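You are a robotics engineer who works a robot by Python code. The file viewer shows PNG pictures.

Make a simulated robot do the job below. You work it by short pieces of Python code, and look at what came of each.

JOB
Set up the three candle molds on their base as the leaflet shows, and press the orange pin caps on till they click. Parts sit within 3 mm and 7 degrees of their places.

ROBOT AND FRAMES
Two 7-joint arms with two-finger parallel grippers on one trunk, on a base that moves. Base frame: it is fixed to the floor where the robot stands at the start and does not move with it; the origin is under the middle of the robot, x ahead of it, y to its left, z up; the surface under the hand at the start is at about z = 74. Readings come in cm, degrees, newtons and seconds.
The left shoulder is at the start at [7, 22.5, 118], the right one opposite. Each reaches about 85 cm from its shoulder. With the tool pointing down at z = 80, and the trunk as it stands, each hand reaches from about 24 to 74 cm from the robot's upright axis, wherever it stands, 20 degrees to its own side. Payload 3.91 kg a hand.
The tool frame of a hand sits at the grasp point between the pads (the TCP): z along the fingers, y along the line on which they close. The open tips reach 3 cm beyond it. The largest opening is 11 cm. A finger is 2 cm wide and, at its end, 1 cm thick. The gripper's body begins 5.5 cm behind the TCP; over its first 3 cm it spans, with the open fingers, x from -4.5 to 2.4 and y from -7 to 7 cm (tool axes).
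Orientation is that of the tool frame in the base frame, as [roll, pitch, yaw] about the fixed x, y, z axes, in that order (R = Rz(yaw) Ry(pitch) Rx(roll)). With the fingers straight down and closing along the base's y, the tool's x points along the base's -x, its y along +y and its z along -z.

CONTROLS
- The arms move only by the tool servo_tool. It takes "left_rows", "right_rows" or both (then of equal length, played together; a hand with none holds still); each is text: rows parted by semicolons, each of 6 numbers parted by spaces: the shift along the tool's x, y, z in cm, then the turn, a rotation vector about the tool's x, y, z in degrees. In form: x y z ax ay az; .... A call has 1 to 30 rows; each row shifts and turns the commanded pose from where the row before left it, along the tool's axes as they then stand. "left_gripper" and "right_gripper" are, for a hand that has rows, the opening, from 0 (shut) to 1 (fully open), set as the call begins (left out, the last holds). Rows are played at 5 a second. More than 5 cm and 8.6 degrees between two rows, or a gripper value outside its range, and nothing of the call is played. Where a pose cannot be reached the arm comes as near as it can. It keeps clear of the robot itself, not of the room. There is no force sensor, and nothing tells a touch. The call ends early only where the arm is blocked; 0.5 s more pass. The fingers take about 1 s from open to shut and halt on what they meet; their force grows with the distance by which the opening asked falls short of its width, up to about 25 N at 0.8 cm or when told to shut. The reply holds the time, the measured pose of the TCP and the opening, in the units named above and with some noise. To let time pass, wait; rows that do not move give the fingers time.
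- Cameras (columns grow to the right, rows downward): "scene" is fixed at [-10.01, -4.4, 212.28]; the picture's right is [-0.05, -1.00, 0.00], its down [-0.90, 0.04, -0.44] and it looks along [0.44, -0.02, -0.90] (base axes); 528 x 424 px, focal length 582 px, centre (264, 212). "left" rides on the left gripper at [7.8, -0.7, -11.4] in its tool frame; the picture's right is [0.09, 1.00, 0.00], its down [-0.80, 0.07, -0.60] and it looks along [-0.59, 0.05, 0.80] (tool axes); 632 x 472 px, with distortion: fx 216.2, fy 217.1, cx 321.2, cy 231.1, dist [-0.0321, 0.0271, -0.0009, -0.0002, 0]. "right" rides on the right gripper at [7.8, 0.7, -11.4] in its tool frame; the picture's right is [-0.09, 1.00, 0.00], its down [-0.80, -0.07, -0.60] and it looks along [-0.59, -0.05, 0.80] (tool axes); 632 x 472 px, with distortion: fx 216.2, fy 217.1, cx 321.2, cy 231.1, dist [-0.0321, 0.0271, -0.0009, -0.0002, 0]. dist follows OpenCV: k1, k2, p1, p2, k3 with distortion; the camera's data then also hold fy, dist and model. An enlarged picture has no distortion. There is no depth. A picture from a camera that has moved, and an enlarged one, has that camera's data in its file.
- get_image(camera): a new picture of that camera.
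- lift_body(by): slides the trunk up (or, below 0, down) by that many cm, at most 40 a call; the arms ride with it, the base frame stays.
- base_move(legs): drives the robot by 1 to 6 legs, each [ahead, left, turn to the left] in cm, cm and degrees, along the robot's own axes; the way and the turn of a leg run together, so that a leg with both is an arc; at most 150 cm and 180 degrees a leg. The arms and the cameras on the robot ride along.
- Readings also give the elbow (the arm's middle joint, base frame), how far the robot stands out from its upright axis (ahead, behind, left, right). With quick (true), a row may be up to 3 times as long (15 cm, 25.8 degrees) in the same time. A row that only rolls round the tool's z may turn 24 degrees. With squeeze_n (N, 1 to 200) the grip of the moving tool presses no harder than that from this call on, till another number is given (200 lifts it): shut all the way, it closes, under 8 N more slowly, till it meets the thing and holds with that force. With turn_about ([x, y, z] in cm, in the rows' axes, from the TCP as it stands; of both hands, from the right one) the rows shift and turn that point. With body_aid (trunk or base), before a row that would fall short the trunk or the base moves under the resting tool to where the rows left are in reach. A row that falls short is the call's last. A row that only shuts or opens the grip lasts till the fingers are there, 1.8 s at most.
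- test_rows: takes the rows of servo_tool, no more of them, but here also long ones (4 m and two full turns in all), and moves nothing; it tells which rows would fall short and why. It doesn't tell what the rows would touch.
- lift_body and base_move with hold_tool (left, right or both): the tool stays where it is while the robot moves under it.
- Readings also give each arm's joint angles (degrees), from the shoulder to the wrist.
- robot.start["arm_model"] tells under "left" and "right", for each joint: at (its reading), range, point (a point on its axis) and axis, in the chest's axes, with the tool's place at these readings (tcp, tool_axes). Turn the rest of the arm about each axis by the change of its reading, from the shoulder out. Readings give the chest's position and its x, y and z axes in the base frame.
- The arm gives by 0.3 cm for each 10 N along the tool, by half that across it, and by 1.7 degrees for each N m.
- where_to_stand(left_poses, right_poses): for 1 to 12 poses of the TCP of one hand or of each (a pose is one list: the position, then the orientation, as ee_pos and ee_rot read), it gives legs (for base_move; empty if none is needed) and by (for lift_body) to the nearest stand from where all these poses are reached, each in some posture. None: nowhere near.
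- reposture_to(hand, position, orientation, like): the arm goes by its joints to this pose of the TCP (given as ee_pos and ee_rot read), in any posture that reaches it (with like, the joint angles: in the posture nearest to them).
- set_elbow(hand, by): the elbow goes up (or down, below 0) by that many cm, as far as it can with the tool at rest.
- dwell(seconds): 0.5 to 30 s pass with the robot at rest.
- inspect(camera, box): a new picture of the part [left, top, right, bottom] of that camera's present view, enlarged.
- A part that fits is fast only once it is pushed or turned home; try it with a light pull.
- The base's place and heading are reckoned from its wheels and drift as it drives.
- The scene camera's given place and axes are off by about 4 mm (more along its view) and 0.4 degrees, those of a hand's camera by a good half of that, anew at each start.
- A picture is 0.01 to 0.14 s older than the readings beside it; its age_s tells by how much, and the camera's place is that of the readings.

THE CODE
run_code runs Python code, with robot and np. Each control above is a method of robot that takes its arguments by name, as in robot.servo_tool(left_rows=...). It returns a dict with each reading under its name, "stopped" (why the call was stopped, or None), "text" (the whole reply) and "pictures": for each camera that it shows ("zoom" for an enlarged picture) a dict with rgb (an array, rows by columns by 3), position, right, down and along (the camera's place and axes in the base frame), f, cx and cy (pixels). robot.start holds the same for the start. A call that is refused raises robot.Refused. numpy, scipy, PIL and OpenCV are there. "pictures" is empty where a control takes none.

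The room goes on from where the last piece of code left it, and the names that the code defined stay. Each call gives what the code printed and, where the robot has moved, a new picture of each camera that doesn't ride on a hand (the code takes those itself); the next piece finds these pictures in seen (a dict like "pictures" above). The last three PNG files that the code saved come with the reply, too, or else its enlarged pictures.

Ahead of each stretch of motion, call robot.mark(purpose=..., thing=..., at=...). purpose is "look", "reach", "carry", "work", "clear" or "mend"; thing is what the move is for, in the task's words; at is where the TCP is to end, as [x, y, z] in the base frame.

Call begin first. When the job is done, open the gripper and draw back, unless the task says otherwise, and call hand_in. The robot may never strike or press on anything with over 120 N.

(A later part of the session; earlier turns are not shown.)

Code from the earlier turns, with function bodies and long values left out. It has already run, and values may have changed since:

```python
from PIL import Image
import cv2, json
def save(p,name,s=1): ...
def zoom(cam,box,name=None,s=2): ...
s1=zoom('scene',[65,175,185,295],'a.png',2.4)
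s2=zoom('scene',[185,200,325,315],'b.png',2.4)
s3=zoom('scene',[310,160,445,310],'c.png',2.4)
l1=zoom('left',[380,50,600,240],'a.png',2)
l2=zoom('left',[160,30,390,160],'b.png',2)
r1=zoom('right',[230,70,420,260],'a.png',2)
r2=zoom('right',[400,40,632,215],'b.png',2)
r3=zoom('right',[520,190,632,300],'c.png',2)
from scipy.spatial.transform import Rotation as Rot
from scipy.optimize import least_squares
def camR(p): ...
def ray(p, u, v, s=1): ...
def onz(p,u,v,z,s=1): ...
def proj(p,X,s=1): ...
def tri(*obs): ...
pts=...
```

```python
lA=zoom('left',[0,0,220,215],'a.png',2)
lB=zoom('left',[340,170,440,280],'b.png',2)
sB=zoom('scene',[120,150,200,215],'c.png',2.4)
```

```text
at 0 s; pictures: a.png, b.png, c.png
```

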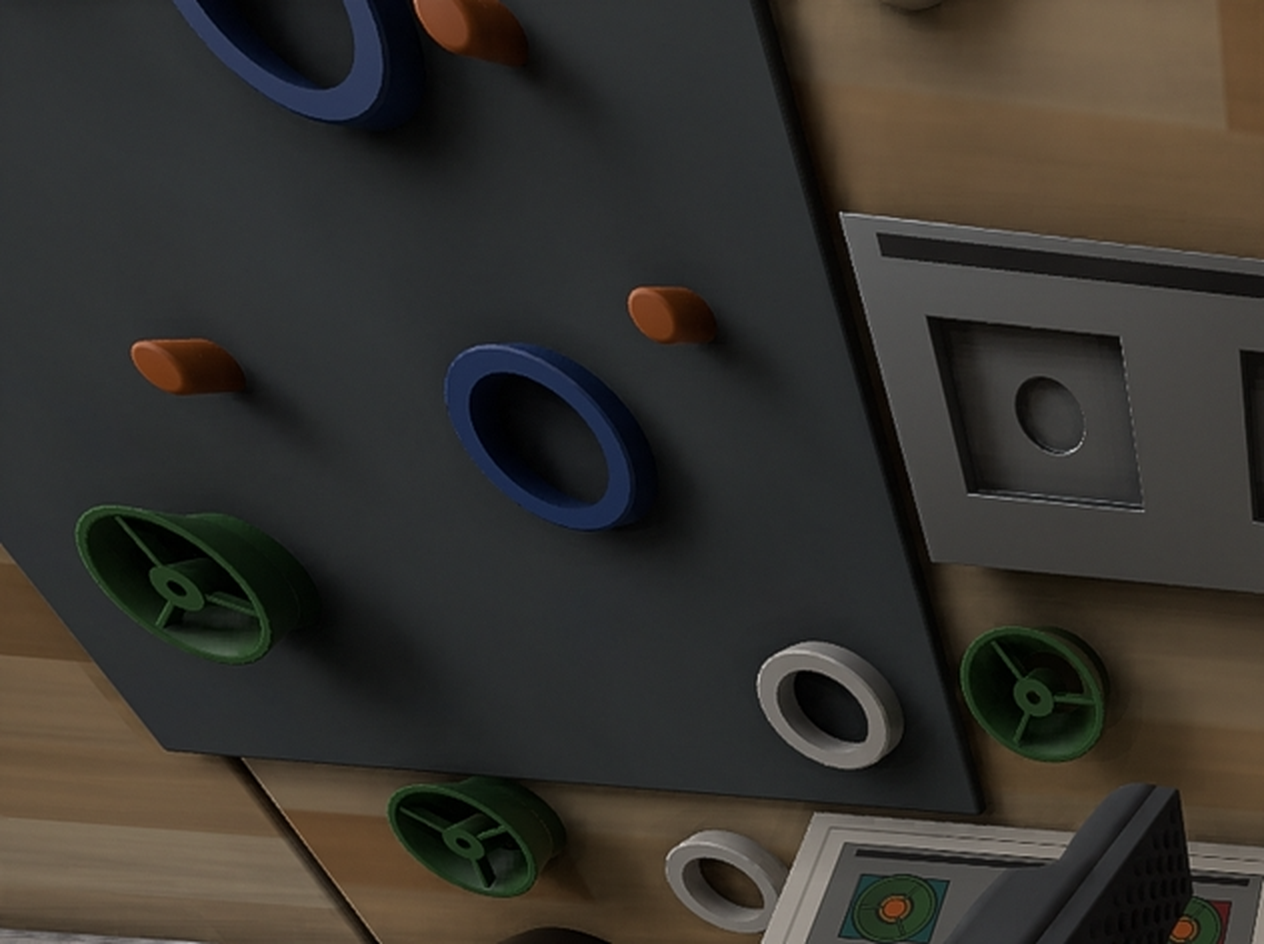

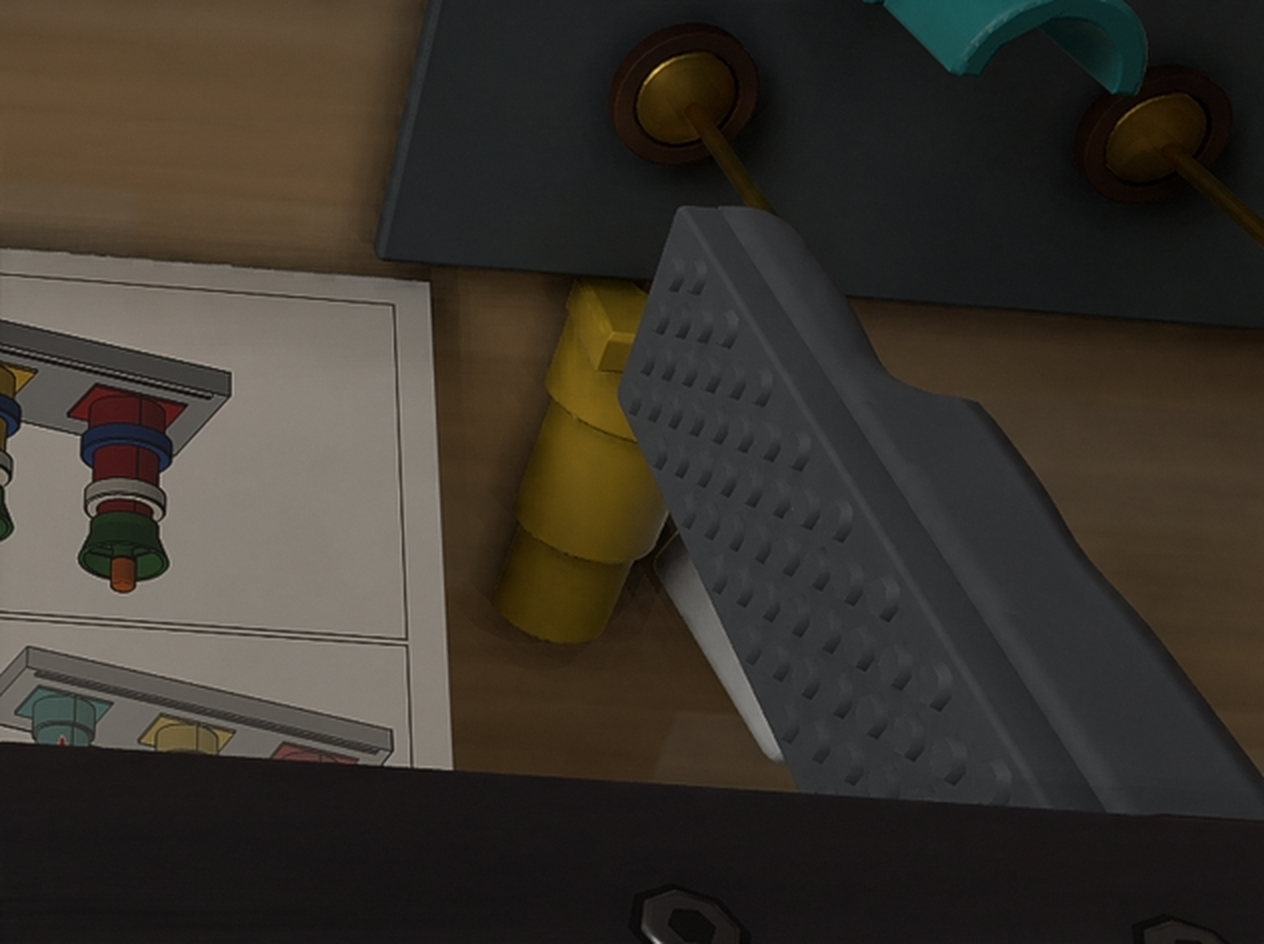

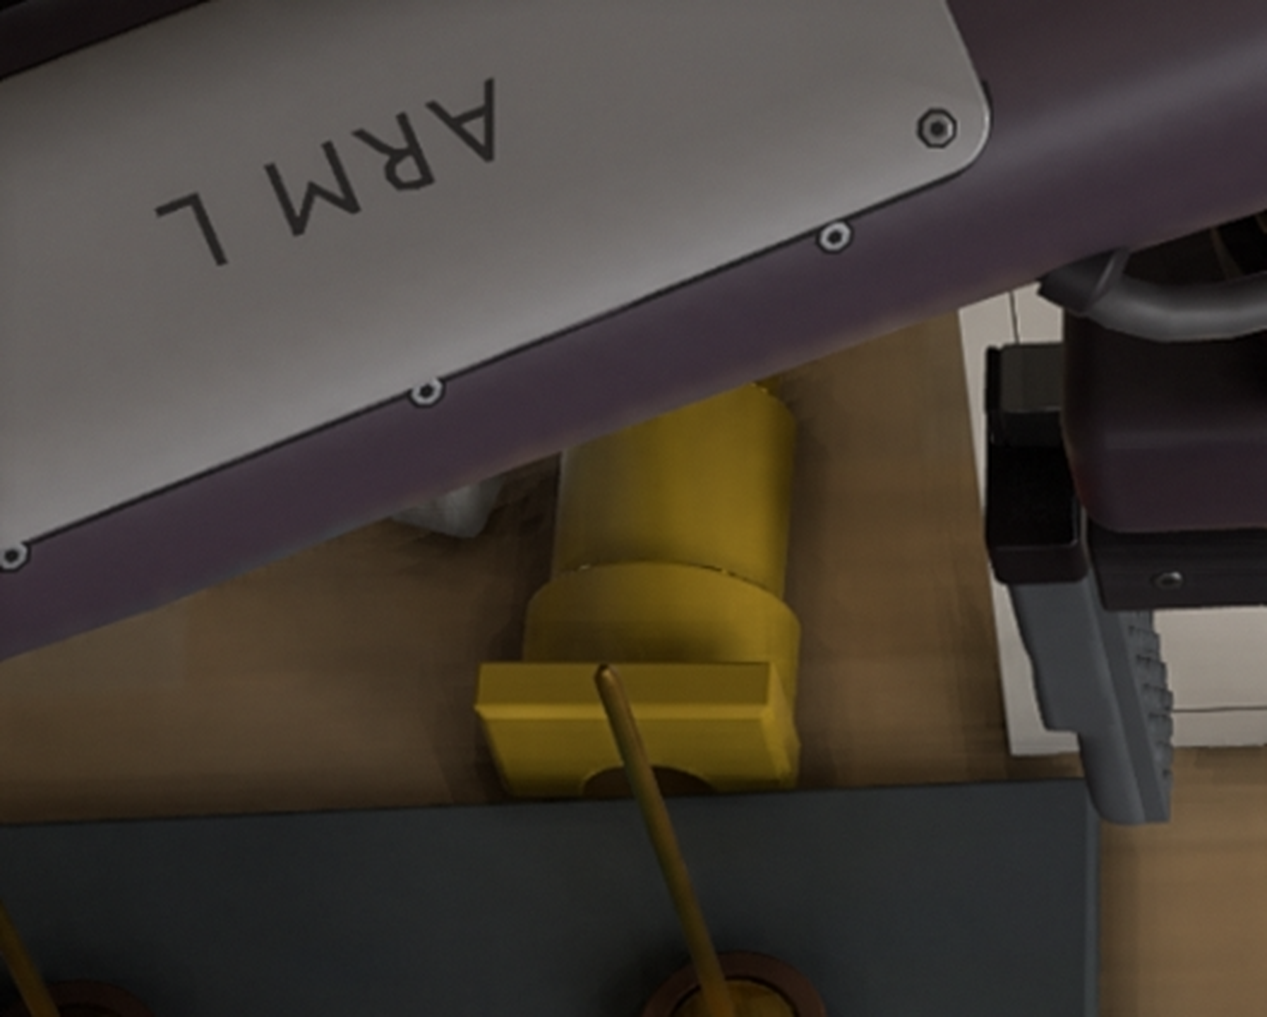

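```python
OB={}
for k,(a,b,c) in pts.items():
    OB[k]=[('S',s2,*a,2.4),('L',l2,*b,2)]+([('R',r2,*c,2)] if c else [])
OB['fun1']=[('S',s2,1021,116,2.4),('L',l2,269,828,2)]
OB['fun2']=[('R',r1,378,786,2),('L',lA,176,586,2)]
OB['fun3']=[('S',s3,741,132,2.4),('L',lA,462,843,2)]
OB['cap1']=[('S',s3,375,626,2.4),('L',lA,652,315,2),('R',r1,896,493,2)]
OB['cap2']=[('S',s3,468,788,2.4),('R',r1,823,296,2)]
OB['cap3']=[('S',s3,810,534,2.4),('L',lA,157,366,2),('R',r1,431,610,2)]
OB['matR_BL']=[('S',s3,200,234,2.4),('L',lA,977,812,2),('R',r1,973,852,2)]
OB['matR_FL']=[('S',s3,270,962,2.4),('R',r1,1084,47,2)]
OB['matR_BR']=[('L',lA,165,749,2),('R',r1,238,902,2)]
OB['matL_BR']=[('S',sB,1086,780,2.4),('L',lB,384,260,2),('R',r3,462,349,2)]
OB['pin2top']=[('S',s1,529,170,2.4),('L',l1,671,865,2)]
OB['pin2bot']=[('S',s1,623,358,2.4),('L',l1,461,683,2)]
OB['pin1bot']=[('S',s1,980,342,2.4),('L',lB,694,110,2),('R',r3,889,193,2)]
OB['pin3bot']=[('S',s1,263,372,2.4),('L',l1,730,706,2)]
OB['redA_c1']=[('S',s1,706,929,2.4),('L',l1,641,73,2)]
OB['redB_c1']=[('S',s1,690,632,2.4),('L',l1,512,428,2)]
OB['redB_c2']=[('S',s1,596,512,2.4),('L',l1,538,554,2)]
OB['tealA_c1']=[('S',s1,997,577,2.4),('L',l1,237,438,2)]
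OB['tealA_c2']=[('S',s1,831,579,2.4),('L',l1,376,459,2)]
OB['tealB_c1']=[('S',s1,407,728,2.4),('L',l1,797,362,2)]
OB['yl_c1']=[('S',sB,769,663,2.4),('R',r3,733,433,2),('L',lB,601,371,2)]
OB['yl_c2']=[('S',sB,480,663,2.4),('R',r3,941,424,2)]
OB['leaf_c']=[('S',sB,1010,755,2.4),('R',r3,497,364,2),('L',lB,430,283,2)]
def adj(p,d):
    q=dict(p); R=camR(p); R2=R@Rot.from_rotvec(np.radians(d[3:])).as_matrix()
    q['position']=np.array(p['position'])+R@d[:3]; q['right'],q['down'],q['along']=R2.T; return q
names=list(OB)
X0=np.array([tri(*[o[1:] for o in OB[k]])[0] for k in names])
def res(x):
    D={'S':x[0:6],'L':x[6:12],'R':x[12:18]}; X=x[18:].reshape(-1,3); r=[]
    for k,P in zip(names,X):
        for c,p,u,v,s in OB[k]:
            r+=list((proj(adj(p,D[c]),P,s)[0]-[u,v])/1.5)
    r+=list(D['S']/[.4,.4,.8,.4,.4,.4])+list(D['L']/[.2,.2,.2,.22,.22,.22])+list(D['R']/[.2,.2,.2,.22,.22,.22])
    zs=[X[names.index(k)][2] for k in pts]; r+=list((np.array(zs)-np.mean(zs))/0.05)
    return np.array(r)
sol=least_squares(res,np.r_[np.zeros(18),X0.ravel()],loss='soft_l1')
D={'S':sol.x[0:6],'L':sol.x[6:12],'R':sol.x[12:18]}; print(D)
XX=dict(zip(names,sol.x[18:].reshape(-1,3)))
for k in names: print(k,XX[k],[np.round(proj(adj(p,D[c]),XX[k],s)[0]-[u,v],1) for c,p,u,v,s in OB[k]])
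```

```text
{'S': array([-0.253, -0.23 ,  0.363,  0.14 , -0.085,  0.03 ]), 'L': array([ 0.05 , -0.063, -0.097, -0.02 ,  0.23 ,  0.048]), 'R': array([-0.095,  0.023,  0.067,  0.051, -0.095,  0.023])}
b_FR [ 40.873 -19.007  76.632] [array([ 1. , -1.4]), array([-0.2,  0.2]), array([ 1.3, -1.2])]
b_FL [40.874 10.624 76.625] [array([0.2, 0. ]), array([-0., -1.]), array([0.5, 2.8])]
b_BL [50.717 10.623 76.635] [array([0. , 0.5]), array([-1.5,  1.4]), array([ 1.2, -0.3])]
b_BR [ 50.656 -18.978  76.657] [array([ 0.2, -1.4]), array([ 0.3, -1.2])]
p3_FR [ 43.23  -17.121  76.659] [array([ 0.9, -1.1]), array([0.4, 0.1]), array([ 0.4, -1.2])]
p3_FL [ 43.235 -11.038  76.631] [array([-0.8, -0.7]), array([-1.2, -0. ]), array([ 0.4, -0.4])]
p3_BL [ 48.348 -11.013  76.667] [array([-0.9, -0.1]), array([-0.4,  0. ]), array([-0.5, -0.3])]
p3_BR [ 48.308 -17.116  76.671] [array([-0.7,  0.2]), array([ 0.2, -0.7]), array([-1. ,  1.1])]
p2_FR [43.247 -7.205 76.672] [array([ 0.2, -0.2]), array([0.2, 0.5]), array([-0.2, -1.1])]
p2_FL [43.238 -1.131 76.674] [array([-1.8,  0.2]), array([-0.6, -0.2]), array([-0.6,  0.1])]
p2_BL [48.349 -1.131 76.667] [array([ 0.3, -0. ]), array([0.2, 0.5]), array([-0. , -0.7])]
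p2_BR [48.331 -7.223 76.685] [array([-0.4,  0.4]), array([ 0.5, -0.5]), array([-1.1,  0.8])]
p1_FR [43.273  2.666 76.647] [array([ 0.1, -0.2]), array([-0.5,  0.5]), array([ 0.5, -0.7])]
p1_FL [43.234  8.744 76.669] [array([-1.7,  0. ]), array([-1.1, -0.3]), array([-0.2,  0. ])]
p1_BL [48.351  8.76  76.661] [array([0.2, 0.1]), array([-0.1,  1. ]), array([ 0.2, -0.9])]
p1_BR [48.311  2.682 76.698] [array([-0.5, -0. ]), array([ 0.9, -1. ]), array([-1.8,  0.5])]
fun1 [ 55.238 -16.147  77.187] [array([-0.,  0.]), array([-0.,  0.])]
fun2 [ 53.623 -45.27   77.895] [array([ 0.1, -0.8]), array([-0.2,  0.7])]
fun3 [ 63.903 -41.93   77.029] [array([0.1, 0.8]), array([-0. ,  0.9])]
cap1 [ 43.963 -25.502  77.011] [array([1.4, 0.5]), array([ 0.6, -0.8]), array([0.5, 2.1])]
cap2 [ 37.511 -28.134  77.047] [array([0.3, 0.8]), array([0.3, 0.6])]
cap3 [ 46.794 -41.97   77.051] [array([-0.1,  0.6]), array([ 0.2, -0.5]), array([-0.2,  1.7])]
matR_BL [ 61.385 -20.626  75.307] [array([-0.5,  0.8]), array([-0.3,  0.9]), array([-0.3,  0. ])]
matR_FL [ 32.022 -20.617  75.091] [array([0.1, 0.1]), array([0.1, 0.1])]
matR_BR [ 61.496 -54.104  75.108] [array([ 0., -0.]), array([-0.,  0.])]
matL_BR [61.479 12.34  75.35 ] [array([ 0.2, -0.2]), array([ 0.7, -1.3]), array([-0.2,  0.9])]
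pin2top [56.623 28.887 88.913] [array([ 0., -0.]), array([ 0., -0.])]
pin2bot [56.685 28.956 76.473] [array([0. , 0.1]), array([0. , 0.2])]
pin1bot [56.673 18.087 76.525] [array([ 0.9, -0.5]), array([0.4, 0.9]), array([ 0. , -1.5])]
pin3bot [56.673 39.804 76.619] [array([0.1, 0.7]), array([0., 1.])]
redA_c1 [38.269 25.551 76.534] [array([-0.3, -0.3]), array([-0.2, -0.3])]
redB_c1 [47.62  26.504 76.398] [array([-0.4, -0.7]), array([-0.3, -0.9])]
redB_c2 [51.638 29.502 76.392] [array([-0. , -0.1]), array([-0. , -0.1])]
tealA_c1 [48.764 17.375 76.653] [array([0.9, 1. ]), array([0.8, 1.4])]
tealA_c2 [49.015 22.341 76.52 ] [array([0.5, 0.8]), array([0.4, 1. ])]
tealB_c1 [44.863 34.571 76.658] [array([-0.1, -0.1]), array([-0.1, -0.1])]
yl_c1 [62.77  17.374 77.608] [array([-0.5, -0.2]), array([0.1, 0.2]), array([-0.8, -0.7])]
yl_c2 [62.977 22.181 77.629] [array([-0.2,  1.1]), array([-0.2,  2.4])]
leaf_c [62.115 13.635 75.19 ] [array([ 0.8, -0.9]), array([ 0. , -1.3]), array([ 1.2, -0. ])]
at 0 s; pictures: none, as the robot has not moved
```

```python
lC=zoom('left',[455,50,560,130],'a.png',2)
rC=zoom('right',[500,40,632,120],'b.png',2)
sC=zoom('scene',[255,98,343,130],'c.png',2.4)
```

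```text
at 0 s; pictures: a.png, b.png, c.png
```

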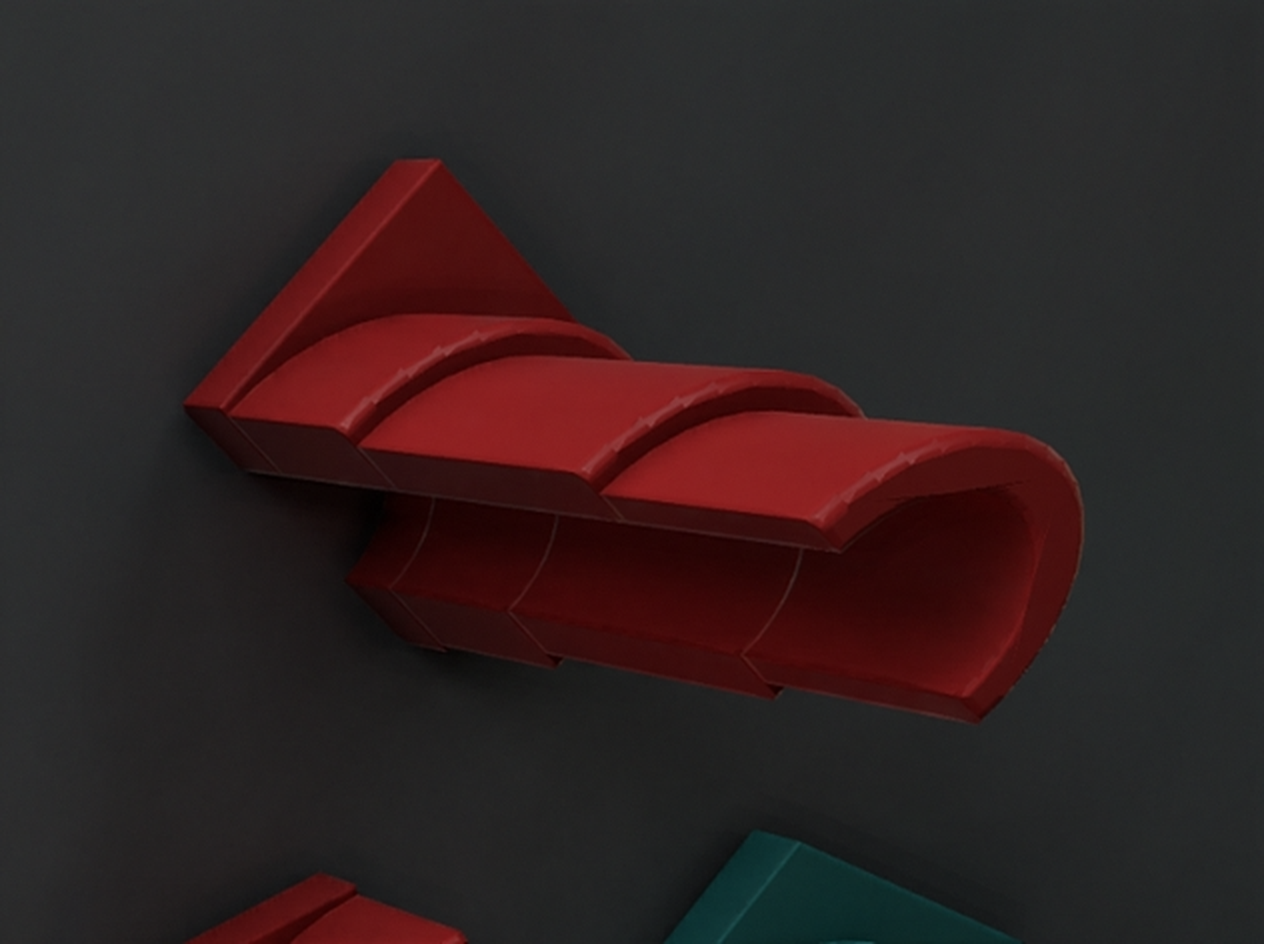

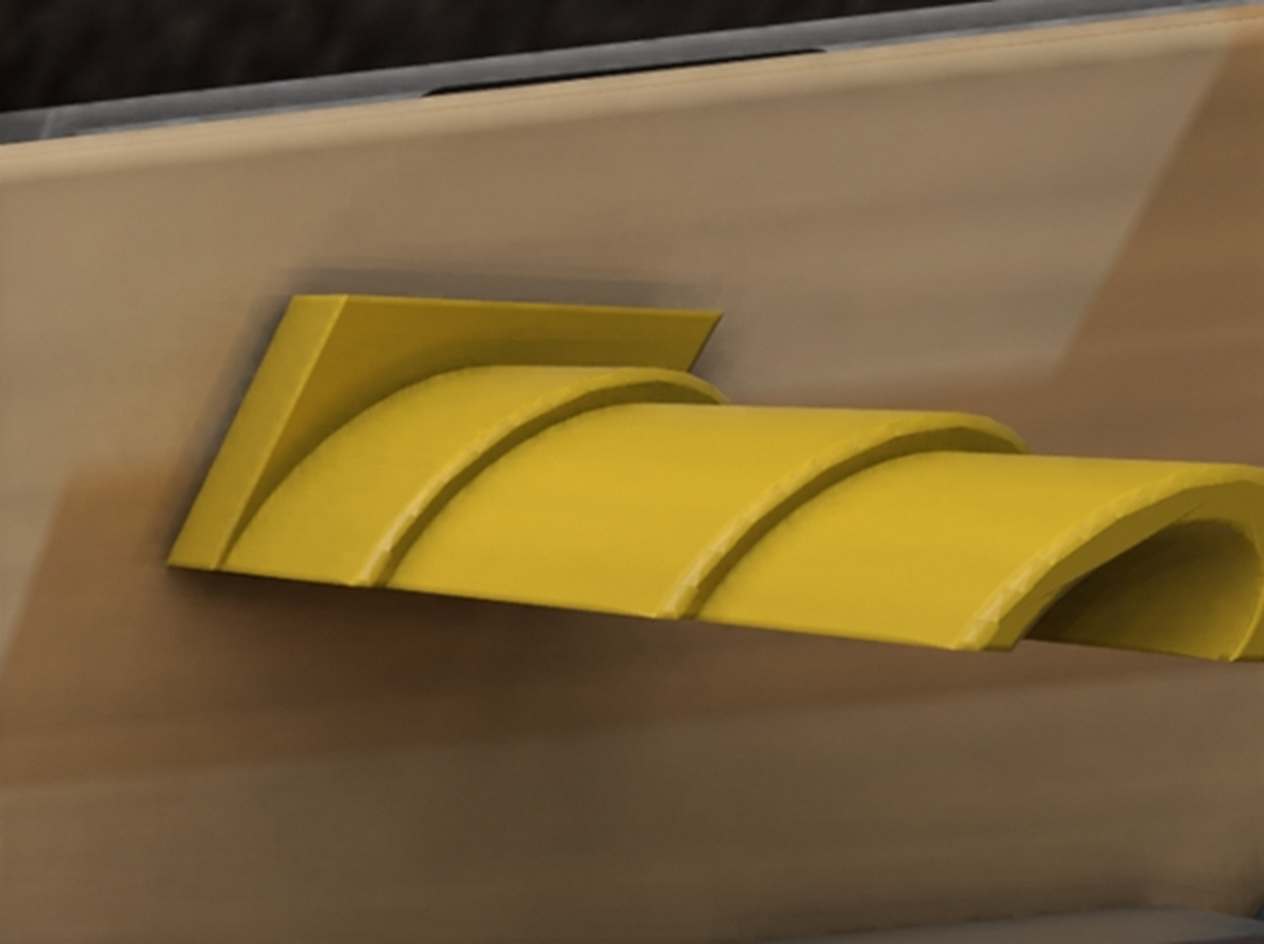

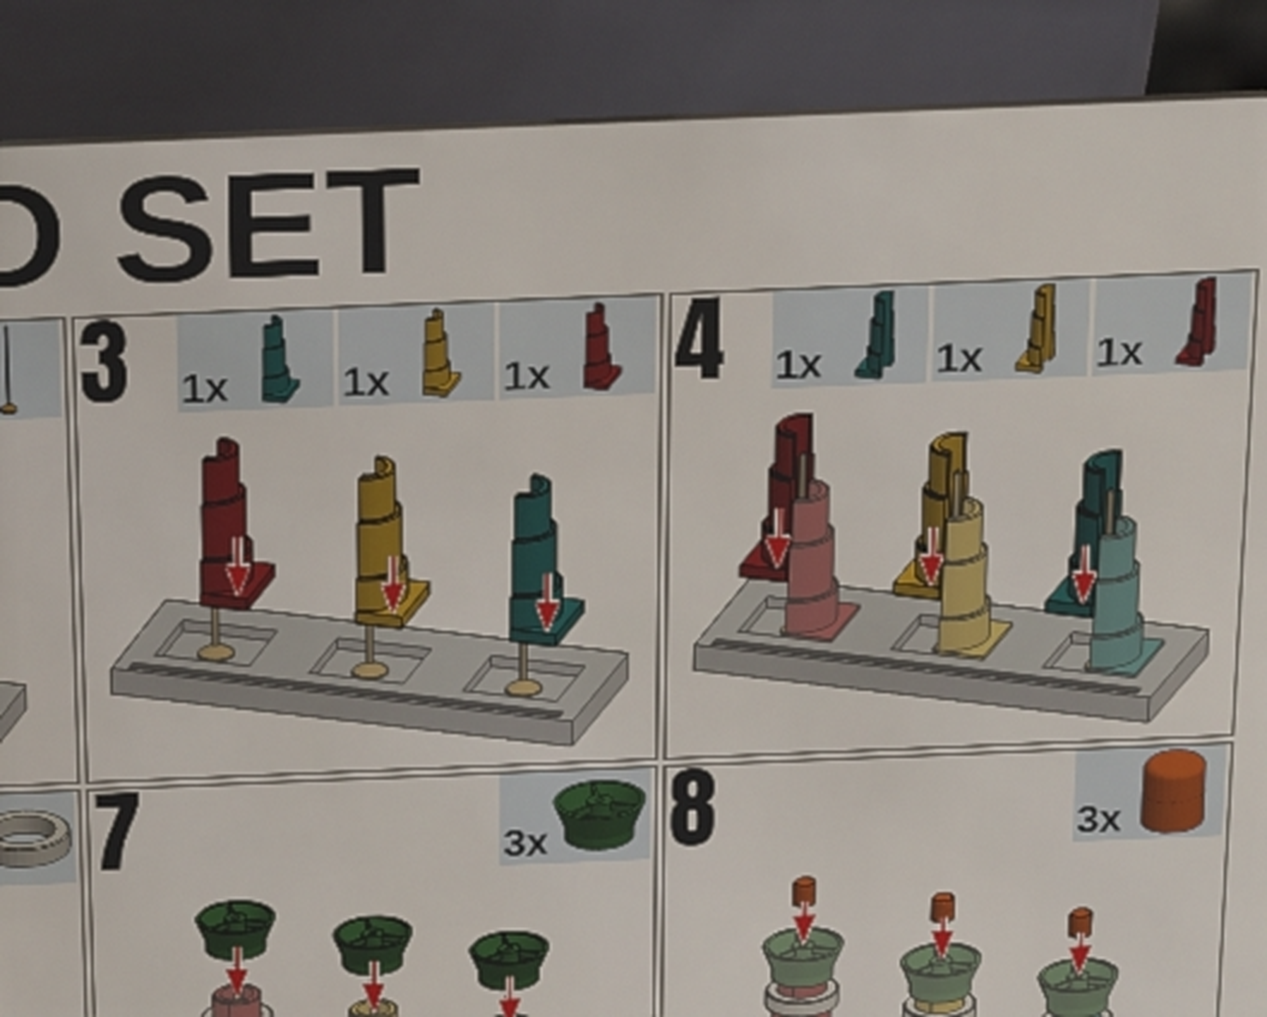

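```python
def A(p,c): return adj(p,D[c])
def halfT(x,y,z,yaw):
    T=np.eye(4); T[:3,:3]=Rot.from_euler('z',yaw,degrees=True).as_matrix(); T[:3,3]=[x,y,z]; return T
def tf(T,P): return np.atleast_2d(P)@T[:3,:3].T+T[:3,3]
# half frame: +x toward the round side, y along the flat face, z up
def feats(q):
    d,w,t,r1,h1,r2,h2,r3,h3,ri,rt=q
    F={}
    for n,s in (('p',1),('m',-1)):
        F['ot'+n]=[d,s*w,t];F['ob'+n]=[d,s*w,0];F['fb'+n]=[0,s*w,0];F['ft'+n]=[0,s*w,t]
        F['s1o'+n]=[0,s*r1,h1];F['s1i'+n]=[0,s*r2,h1];F['s2o'+n]=[0,s*r2,h2];F['s2i'+n]=[0,s*r3,h2]
        F['to'+n]=[0,s*r3,h3];F['ti'+n]=[0,s*rt,h3];F['bi'+n]=[0,s*ri,0]
    return F
# redA: round side points to about -x,+y ; near side (toward -y) is local +y
obsA=[(A(lC,'L'),2,dict(otp=(440,160),obp=(398,160),fbp=(186,405),ftp=(226,409),s1op=(345,429),s1ip=(360,446),s2op=(584,474),s2ip=(600,495),top=(819,523),tip=(838,552),bip=(250,471),bim=(346,578),fbm=(404,645),ftm=(446,652),s1om=(558,667),s2om=(779,698),tom=(981,723),tim=(958,696))),
      (A(s1,'S'),2.4,dict(otp=(706,929),obp=(708,940),otm=(556,857),ftp=(757,846),top=(656,708),tom=(566,668),s2op=(693,755),s1op=(733,811)))]
obsY=[(A(rC,'R'),2,dict(otp=(346,295),obp=(293,296),fbp=(167,566),ftp=(219,569),otm=(722,313),s1op=(364,586),s1ip=(385,587),s2op=(666,618),s2ip=(694,618),top=(968,650),tip=(1013,651),tim=(1230,661))),
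      (A(s2,'S'),2.4,dict(top=(672,699),tom=(546,691),tip=(653,698),tim=(565,692),s2op=(686,738),s2om=(538,729),s1op=(699,787),s1om=(530,776)))]
def res(x):
    F=feats(x[8:]); r=[]
    for pose,obs in ((x[:4],obsA),(x[4:8],obsY)):
        T=halfT(*pose)
        for p,s,d in obs:
            for k,uv in d.items(): r+=list(proj(p,tf(T,F[k]),s)[0]-uv)
    return np.array(r)
sol=least_squares(res,[42,26,75.5,155,33,-4,75,175, 2.9,2.4,.8,2.3,3,2,7,1.7,10,1.2,1.2],loss='soft_l1')
print(sol.x[:4],sol.x[4:8]); print(dict(zip('d,w,t,r1,h1,r2,h2,r3,h3,ri,rt'.split(','),np.round(sol.x[8:],2)))); print(np.round(sol.fun).reshape(-1,2).T)
```

```text
[ 42.03   26.449  75.664 151.827] [ 35.388  -3.502  74.745 173.097]
{'d': np.float64(2.95), 'w': np.float64(2.44), 't': np.float64(0.85), 'r1': np.float64(2.26), 'h1': np.float64(3.21), 'r2': np.float64(1.93), 'h2': np.float64(7.12), 'r3': np.float64(1.58), 'h3': np.float64(10.19), 'ri': np.float64(1.06), 'rt': np.float64(1.14)}
[[ 1. -1. -2. -4. -2. -1. -1.  2. -0.  4. -1. -1.  2.  0. -0. -2.  3.  4. -5. -1. -0. -3.  4. -5.  1. -1. -0.  2.  0. -6.  0. -0.  4. -0.  2.  0.
  -3. -2. -2.  3.  0.  0. -2.  1. -2.  1.]
 [ 1.  3. -0. -0.  0.  1. -2. -2. -4. -4.  4.  2.  0.  1.  2.  1. -2. -2. -0. -1.  3. -5.  4. -2.  2. -0.  0.  0. -1.  1. -3. -0. -0. -0.  1. -1.
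  -0. -2. -1. -1. -1. -1.  0. -1. -1. -1.]]
at 0 s; pictures: none, as the robot has not moved
```

```python
from scipy.ndimage import map_coordinates, gaussian_filter
from matplotlib.path import Path as _P
```

```text
Traceback (most recent call last):
  File "code11", line 3, in <module>
    from matplotlib.path import Path as _P
ModuleNotFoundError: No module named 'matplotlib'
at 0 s; pictures: none, as the robot has not moved
```

```python
from scipy.ndimage import map_coordinates, gaussian_filter
def seg(a,b,step=0.15):
    a=np.array(a,float);b=np.array(b,float);L=np.linalg.norm(b-a); n=max(2,int(L/step)) if step>0 else int(-step)
    t=(np.arange(n)+.5)/n; return a+np.outer(t,b-a),np.tile((b-a)/max(L,1e-9),(n,1))
def arc(r,z,a0=0,a1=360,n=48):
    a=np.radians(a0+(np.arange(n)+.5)/n*(a1-a0))
    return np.stack([r*np.cos(a),r*np.sin(a),np.full(n,z,float)],1),np.stack([-np.sin(a),np.cos(a),0*a],1)
def sil(r0,z0,r1,z1,c,n=12):
    # silhouette lines of a cone seen from c (local)
    out=[]; k=(r1-r0)/(z1-z0); rho=np.hypot(c[0],c[1]); ph=np.arctan2(c[1],c[0]); v=(r0+k*(c[2]-z0))/rho
    ok=abs(v)<1; da=np.arccos(np.clip(v,-1,1))
    for s in (1,-1):
        a=ph+s*da; P,T=seg([r0*np.cos(a),r0*np.sin(a),z0],[r1*np.cos(a),r1*np.sin(a),z1],-n)
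        if not ok: P=P*np.nan
        out.append((P,T))
    return out
def inpoly(poly,r,z):
    ins=np.zeros(r.shape,bool); n=len(poly)
    for i in range(n):
        (x0,y0),(x1,y1)=poly[i],poly[(i+1)%n]
        if y0!=y1: ins^=((y0>z)!=(y1>z))&(r<(x1-x0)*(z-y0)/(y1-y0)+x0)
    return ins
class Half:
    dim=dict(d=2.95,w=2.44,t=.82,r1=2.26,h1=3.2,r2=1.93,h2=7.1,r3=1.58,h3=10.2,ri=1.06,rt=1.14)
    @staticmethod
    def edges(q,c):
        d,w,t,r1,h1,r2,h2,r3,h3,ri,rt=[q[k] for k in 'd,w,t,r1,h1,r2,h2,r3,h3,ri,rt'.split(',')]; E=[]; b=.06
        for z in (0.03,t): E+=[seg([d,-w,z],[d,w,z],-20),seg([0,w,z],[d,w,z],-12),seg([0,-w,z],[d,-w,z],-12)]
        for s in (1,-1):
            E+=[seg([d,s*w,.1],[d,s*w,t],-3),seg([0,s*w,.1],[0,s*w,t],-3),seg([0,s*r1,t],[0,s*r1,h1-.1],-10),seg([0,s*r2,h1],[0,s*r2,h2-.1],-16),seg([0,s*r3,h2],[0,s*r3,h3-.1],-14),
                seg([0,s*ri,0],[0,s*ri,h3-.3],-36),seg([0,s*rt,h3],[0,s*(r3-.1),h3],-3),seg([0,s*ri,0],[0,s*w,0],-5)]
        E+=[arc(r1-b/2,h1-b/2,-90,90,20),arc(r2-b/2,h2-b/2,-90,90,20),arc(r3-b/2,h3-b/2,-90,90,20),arc(rt,h3,-90,90,16),arc(r1,t,-90,90,20),arc(r2,h1,-90,90,20),arc(r3,h2,-90,90,20),arc(ri,0,-90,90,12)]
        for r,z0,z1 in ((r1,t,h1-.1),(r2,h1,h2-.1),(r3,h2,h3-.1)):
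            for P,T in sil(r,z0,r,z1,c,14):
                if not P[0,0]>0.05: P=P*np.nan
                E.append((P,T))
        return E
    @staticmethod
    def inside(q,P,e=.045):
        x,y,z=P[...,0],P[...,1],P[...,2]; r=np.hypot(x,y)
        return (x>e)&(r>q['ri']+e+.06*(z>q['h3']-.3))&(z>e)&(((x<q['d']-e)&(abs(y)<q['w']-e)&(z<q['t']-e))|((r<q['r1']-e)&(z<q['h1']-e))|((r<q['r2']-e)&(z<q['h2']-e))|((r<q['r3']-e)&(z<q['h3']-e)))
class Ring:
    @staticmethod
    def edges(q,c):
        return [arc(q['ro'],q['h']-.03),arc(q['ri'],q['h']),arc(q['ro'],0.03),arc(q['ri'],0)]+sil(q['ro'],.1,q['ro'],q['h']-.1,c,4)
    @staticmethod
    def inside(q,P,e=.03):
        r=np.hypot(P[...,0],P[...,1]);z=P[...,2]; return (r>q['ri']+e)&(r<q['ro']-e)&(z>e)&(z<q['h']-e)
class Cap:
    @staticmethod
    def edges(q,c):
        return [arc(q['r']-.04,q['h']-.04,n=30),arc(q['r'],0.02,n=30)]+sil(q['r'],.1,q['r'],q['h']-.15,c,10)
    @staticmethod
    def inside(q,P,e=.05):
        r=np.hypot(P[...,0],P[...,1]);z=P[...,2]; return (r<q['r']-e)&(z>e)&(z<q['h']-e)
class Pin:
    @staticmethod
    def edges(q,c):
        return [arc(q['rf'],q['hf'],n=36)]+sil(q['r'],q['hf']+.6,q['r'],q['h']-.5,c,50)
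    @staticmethod
    def inside(q,P,e=.03):
        r=np.hypot(P[...,0],P[...,1]);z=P[...,2]; return (r<q['r']-e)&(z>e)&(z<q['h']-e)
class Base:
    dim=dict(a=4.92,b=14.8,pa=2.54,pb=3.04,sp=9.9,dp=.8,rr=1.1)
    @staticmethod
    def edges(q,c):
        def rect(cx,cy,a,b,z,n,m): return [seg([cx-a,cy-b,z],[cx+a,cy-b,z],-n),seg([cx-a,cy+b,z],[cx+a,cy+b,z],-n),seg([cx-a,cy-b,z],[cx-a,cy+b,z],-m),seg([cx+a,cy-b,z],[cx+a,cy+b,z],-m)]
        E=rect(0,0,q['a'],q['b'],0,30,80)
        for k in (1,0,-1):
            E+=rect(0,k*q['sp'],q['pa'],q['pb'],0,16,18); P,T=arc(q['rr'],-q['dp'],n=24); E.append((P+[0,k*q['sp'],0],T))
        return E
    @staticmethod
    def inside(q,P,e=.03): return np.zeros(P.shape[:-1],bool)
def poseT(v):
    T=np.eye(4); T[:3,:3]=Rot.from_rotvec(np.radians(v[3:6])).as_matrix(); T[:3,3]=v[:3]; return T
inv=np.linalg.inv
def mpts(M,q,T,p):
    c=tf(inv(T),p['position'])[0]; E=M.edges(q,c)
    return np.vstack([e[0] for e in E]),np.vstack([e[1] for e in E]),c
def visible(M,q,T,p,occ=()):
    P,Tn,c=mpts(M,q,T,p); ok=np.isfinite(P).all(1); P=np.nan_to_num(P)
    d=c-P; L=np.linalg.norm(d,axis=1,keepdims=True); d/=L
    ts=np.r_[np.arange(.08,2,.05),np.arange(2,14,.12)]
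    S=P[:,None]+d[:,None]*ts[None,:,None]
    ok&=~M.inside(q,S).any(1)
    for (M2,q2,T2) in occ:
        ts=np.arange(.1,30,.15); S=P[:,None]+d[:,None]*np.minimum(ts[None,:,None],L[:,None])
        U=inv(T2)@T; ok&=~M2.inside(q2,S@U[:3,:3].T+U[:3,3]).any(1)
    return ok
def grad(p):
    if '_g' not in p:
        im=np.sqrt(p['rgb'].astype(float)/255)*255
        p['_g']=np.stack([gaussian_filter(im[...,k],.8) for k in range(3)])
    return p['_g']
def search(p,uv,n,rng,thr=2.0):
    g=grad(p); ts=np.arange(-rng-1,rng+1.01,.25); tn=np.stack([-n[:,1],n[:,0]],1); prof=0
    for o in (-1.5,0,1.5):
        S=uv[:,None]+n[:,None]*ts[None,:,None]+tn[:,None]*o-0.5
        prof=prof+np.stack([map_coordinates(g[k],[S[...,1],S[...,0]],order=1,mode='nearest') for k in range(3)],-1)/3
    G=np.linalg.norm(prof[:,4:]-prof[:,:-4],axis=-1); t=ts[2:-2]
    pk=np.zeros(G.shape,bool); pk[:,1:-1]=(G[:,1:-1]>=G[:,:-2])&(G[:,1:-1]>=G[:,2:])
    W=np.sqrt(G)*pk*np.exp(-.5*(t/(rng*.7))**2); i=W.argmax(1); gi=G[np.arange(len(G)),i]
    return t[i],(gi>thr)&(W.max(1)>0),gi
def efit(M,build,x0,views,rngs=(8,5,3,2),occ=(),prior=None,thr=2.0,verbose=True,sel=None):
    # build(x,i) -> (dims, T, camera) for view i
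    x=np.array(x0,float)
    for rng in rngs:
        data=[]
        for i,p0 in enumerate(views):
            q,T,p=build(x,i); P,Tn,c=mpts(M,q,T,p); ok=visible(M,q,T,p,occ[i] if isinstance(occ,dict) else occ)
            if sel is not None: ok&=sel(np.nan_to_num(P))
            P=np.nan_to_num(P); uv=proj(p,tf(T,P)); u2=proj(p,tf(T,P+np.nan_to_num(Tn)*.02))-uv; ln=np.linalg.norm(u2,axis=1,keepdims=True)+1e-12; u2/=ln; n=np.stack([u2[:,1],-u2[:,0]],1)
            H,W=p0['rgb'].shape[:2]; ok&=(uv[:,0]>4)&(uv[:,0]<W-4)&(uv[:,1]>4)&(uv[:,1]<H-4)
            idx=np.where(ok)[0]
            if len(idx)==0: data.append((idx,uv[idx],n[idx],np.zeros(0))); continue
            t,good,gi=search(p0,uv[idx],n[idx],rng,thr); idx=idx[good]
            data.append((idx,uv[idx]+n[idx]*t[good,None],n[idx],np.clip(gi[good]/8,.3,1)))
        def res(x):
            r=[]
            for i,(idx,tg,n,w) in enumerate(data):
                if len(idx)==0: continue
                q,T,p=build(x,i); P=mpts(M,q,T,p)[0][idx]
                r.append(np.nan_to_num(((proj(p,tf(T,P))-tg)*n).sum(1))*w)
            if prior is not None: r.append(prior(x))
            return np.concatenate(r)
        s=least_squares(res,x,loss='cauchy',f_scale=max(.6,rng/4),x_scale=1.0,diff_step=None,max_nfev=25); x=s.x
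    if verbose: print('fit n',[len(d[0]) for d in data],'med',np.round(np.median(abs(s.fun)),2))
    return x
def overlay(p,items,name=None,s=2,col=(255,255,0),occ=(),im=None):
    if im is None: im=np.array(Image.fromarray((255*(p['rgb']/255.)**.7).astype(np.uint8)).resize((int(p['rgb'].shape[1]*s),int(p['rgb'].shape[0]*s)),Image.LANCZOS))
    for M,q,T in items:
        P=mpts(M,q,T,p)[0]; ok=visible(M,q,T,p,occ)
        if not ok.any(): continue
        for u,v in proj(p,tf(T,P[ok]),s):
            if abs(u)<5000 and abs(v)<5000: cv2.circle(im,(int((u-.5)*16),int((v-.5)*16)),20,col,-1,cv2.LINE_AA,4)
    if name: Image.fromarray(im).save(name)
    return im
def zoom_at(cam,X,size,ref=None,name=None,s=2):
    if ref is None: ref=robot.get_image(camera=cam)['pictures'][cam]
    uv=proj(ref,X); c=(uv.min(0)+uv.max(0))/2; H,W=ref['rgb'].shape[:2]
    w=max(size,(uv.max(0)-uv.min(0))[0]*1.15,(uv.max(0)-uv.min(0))[1]*1.15*W/H); w=min(w,W); h=w*H/W
    l=np.clip(c[0]-w/2,0,W-w); t=np.clip(c[1]-h/2,0,H-h)
    return zoom(cam,[round(l),round(t),round(l+w),round(t+h)],name,s)
# initial poses
def yaw_from(c1,c2): # c1: local +y outer corner, c2: local -y outer corner
    y=(c1-c2)[:2]; y/=np.linalg.norm(y); x=np.array([y[1],-y[0]]); m=(c1+c2)[:2]/2-x*2.95
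    return [m[0],m[1],75.65,np.degrees(np.arctan2(x[1],x[0]))]
HP={'redA':list(sol.x[:4]),'yelA':list(sol.x[4:8]),'redB':yaw_from(XX['redB_c2'],XX['redB_c1']),'tealA':yaw_from(XX['tealA_c1'],XX['tealA_c2'])}
c2=onz(A(l1,'L'),908,414,76.55,2); HP['tealB']=yaw_from(XX['tealB_c1'],c2)
print(HP)
sH=zoom('scene',[70,205,180,293]); lH=zoom('left',[390,55,595,200])
items=[(Half,Half.dim,halfT(*HP[k])) for k in HP]
overlay(A(sH,'S'),items,'a.png',2.4); overlay(A(lH,'L'),items,'b.png',2)
```

```text
{'redA': [np.float64(42.03011078309275), np.float64(26.4491365672732), np.float64(75.66429031054287), np.float64(151.8266064458096)], 'yelA': [np.float64(35.38808910427794), np.float64(-3.501626023161544), np.float64(74.74467685280759), np.float64(173.0967168974669)], 'redB': [np.float64(47.86511611491099), np.float64(30.367385074547485), 75.65, np.float64(-53.27544406621664)], 'tealA': [np.float64(51.83596944416843), np.float64(19.709740447044915), 75.65, np.float64(177.11180798387048)], 'tealB': [np.float64(48.31261369542853), np.float64(36.26364232906159), 75.65, np.float64(166.28359719364727)]}
at 0 s; pictures: a.png, b.png
```

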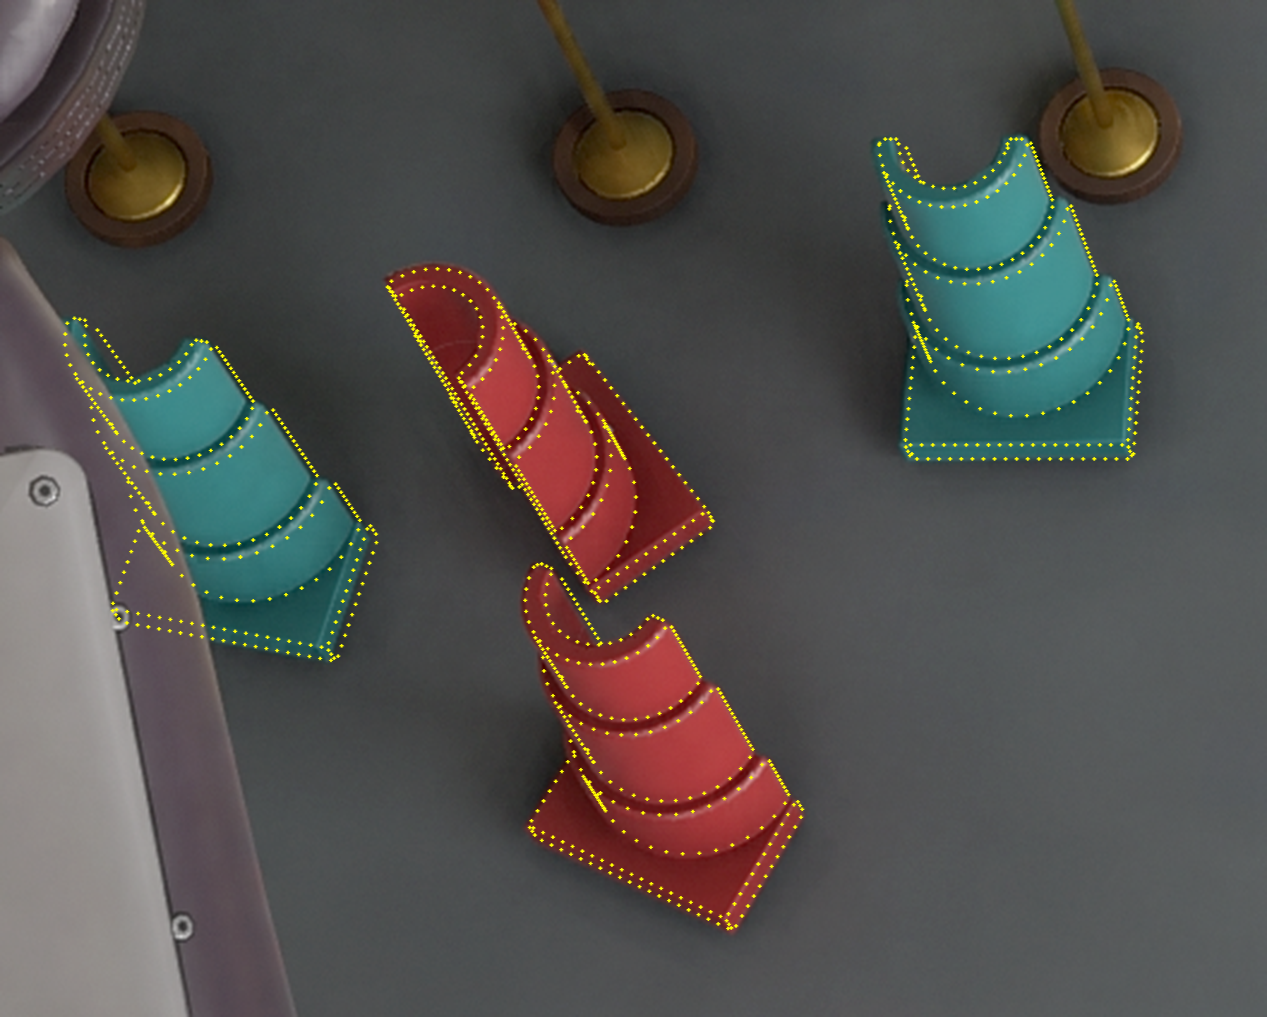

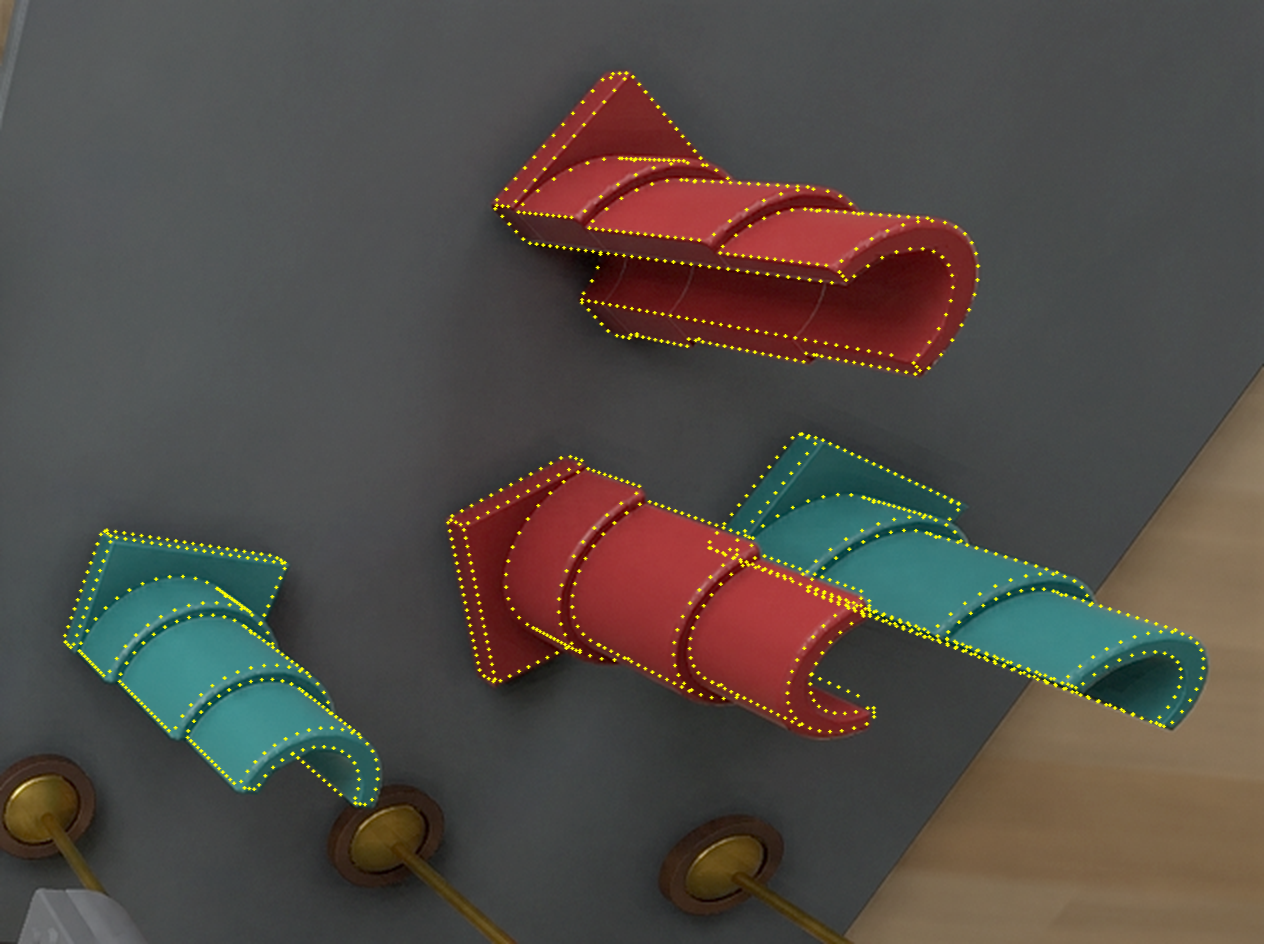

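```python
import time
t0=time.time()
SV=A(sH,'S'); LV=A(lH,'L')
for k in ['redA','redB','tealA','tealB']:
    V=[SV,LV]
    HP[k]=efit(Half,lambda x,i:(Half.dim,halfT(*x),V[i]),HP[k],V,rngs=(5,3,2)); print(k,HP[k])
V=[A(rC,'R'),A(s2,'S')]
HP['yelA']=efit(Half,lambda x,i:(Half.dim,halfT(*x),V[i]),HP['yelA'],V,rngs=(5,3,2)); print(HP['yelA'])
print(time.time()-t0)
# pins
Pin.dim=dict(rf=1.0,hf=.5,r=.16,h=13.3)
lP=A(zoom('left',[380,150,585,245]),'L'); sP=A(zoom('scene',[75,180,175,235]),'S'); rP=A(r3,'R')
PP={}
for k,y in (('pin1',18.09),('pin2',28.93),('pin3',39.8)):
    V=[sP,lP]+([rP] if k=='pin1' else [])
    x=efit(Pin,lambda x,i:(dict(rf=x[3],hf=.5,r=x[4],h=13.0),halfT(x[0],x[1],x[2],0),V[i]),[56.67,y,75.8,1.0,.16],V,rngs=(4,2,1.5)); print(k,x); PP[k]=x
items=[(Pin,dict(rf=x[3],hf=.5,r=x[4],h=13.0),halfT(*x[:3],0)) for x in PP.values()]
overlay(sP,items,'a.png',2.4); overlay(lP,items,'b.png',2); overlay(rP,items,'c.png',2)
```

```text
fit n [280, 343] med 0.64
redA [ 42.023  26.552  75.537 152.042]
fit n [385, 293] med 0.67
redB [ 48.002  30.428  75.632 -55.109]
fit n [314, 288] med 0.69
tealA [ 51.87   19.801  75.703 178.916]
fit n [243, 323] med 0.56
tealB [ 48.335  36.446  75.609 167.329]
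fit n [266, 274] med 0.55
[ 35.385  -3.54   74.764 173.263]
5.459697961807251
fit n [129, 107, 81] med 0.36
pin1 [56.647 18.06  75.659  1.075  0.188]
fit n [134, 131] med 0.28
pin2 [56.708 28.978 75.547  1.093  0.179]
fit n [70, 134] med 0.28
pin3 [56.701 39.845 75.558  1.093  0.182]
at 0 s; pictures: a.png, b.png, c.png
```

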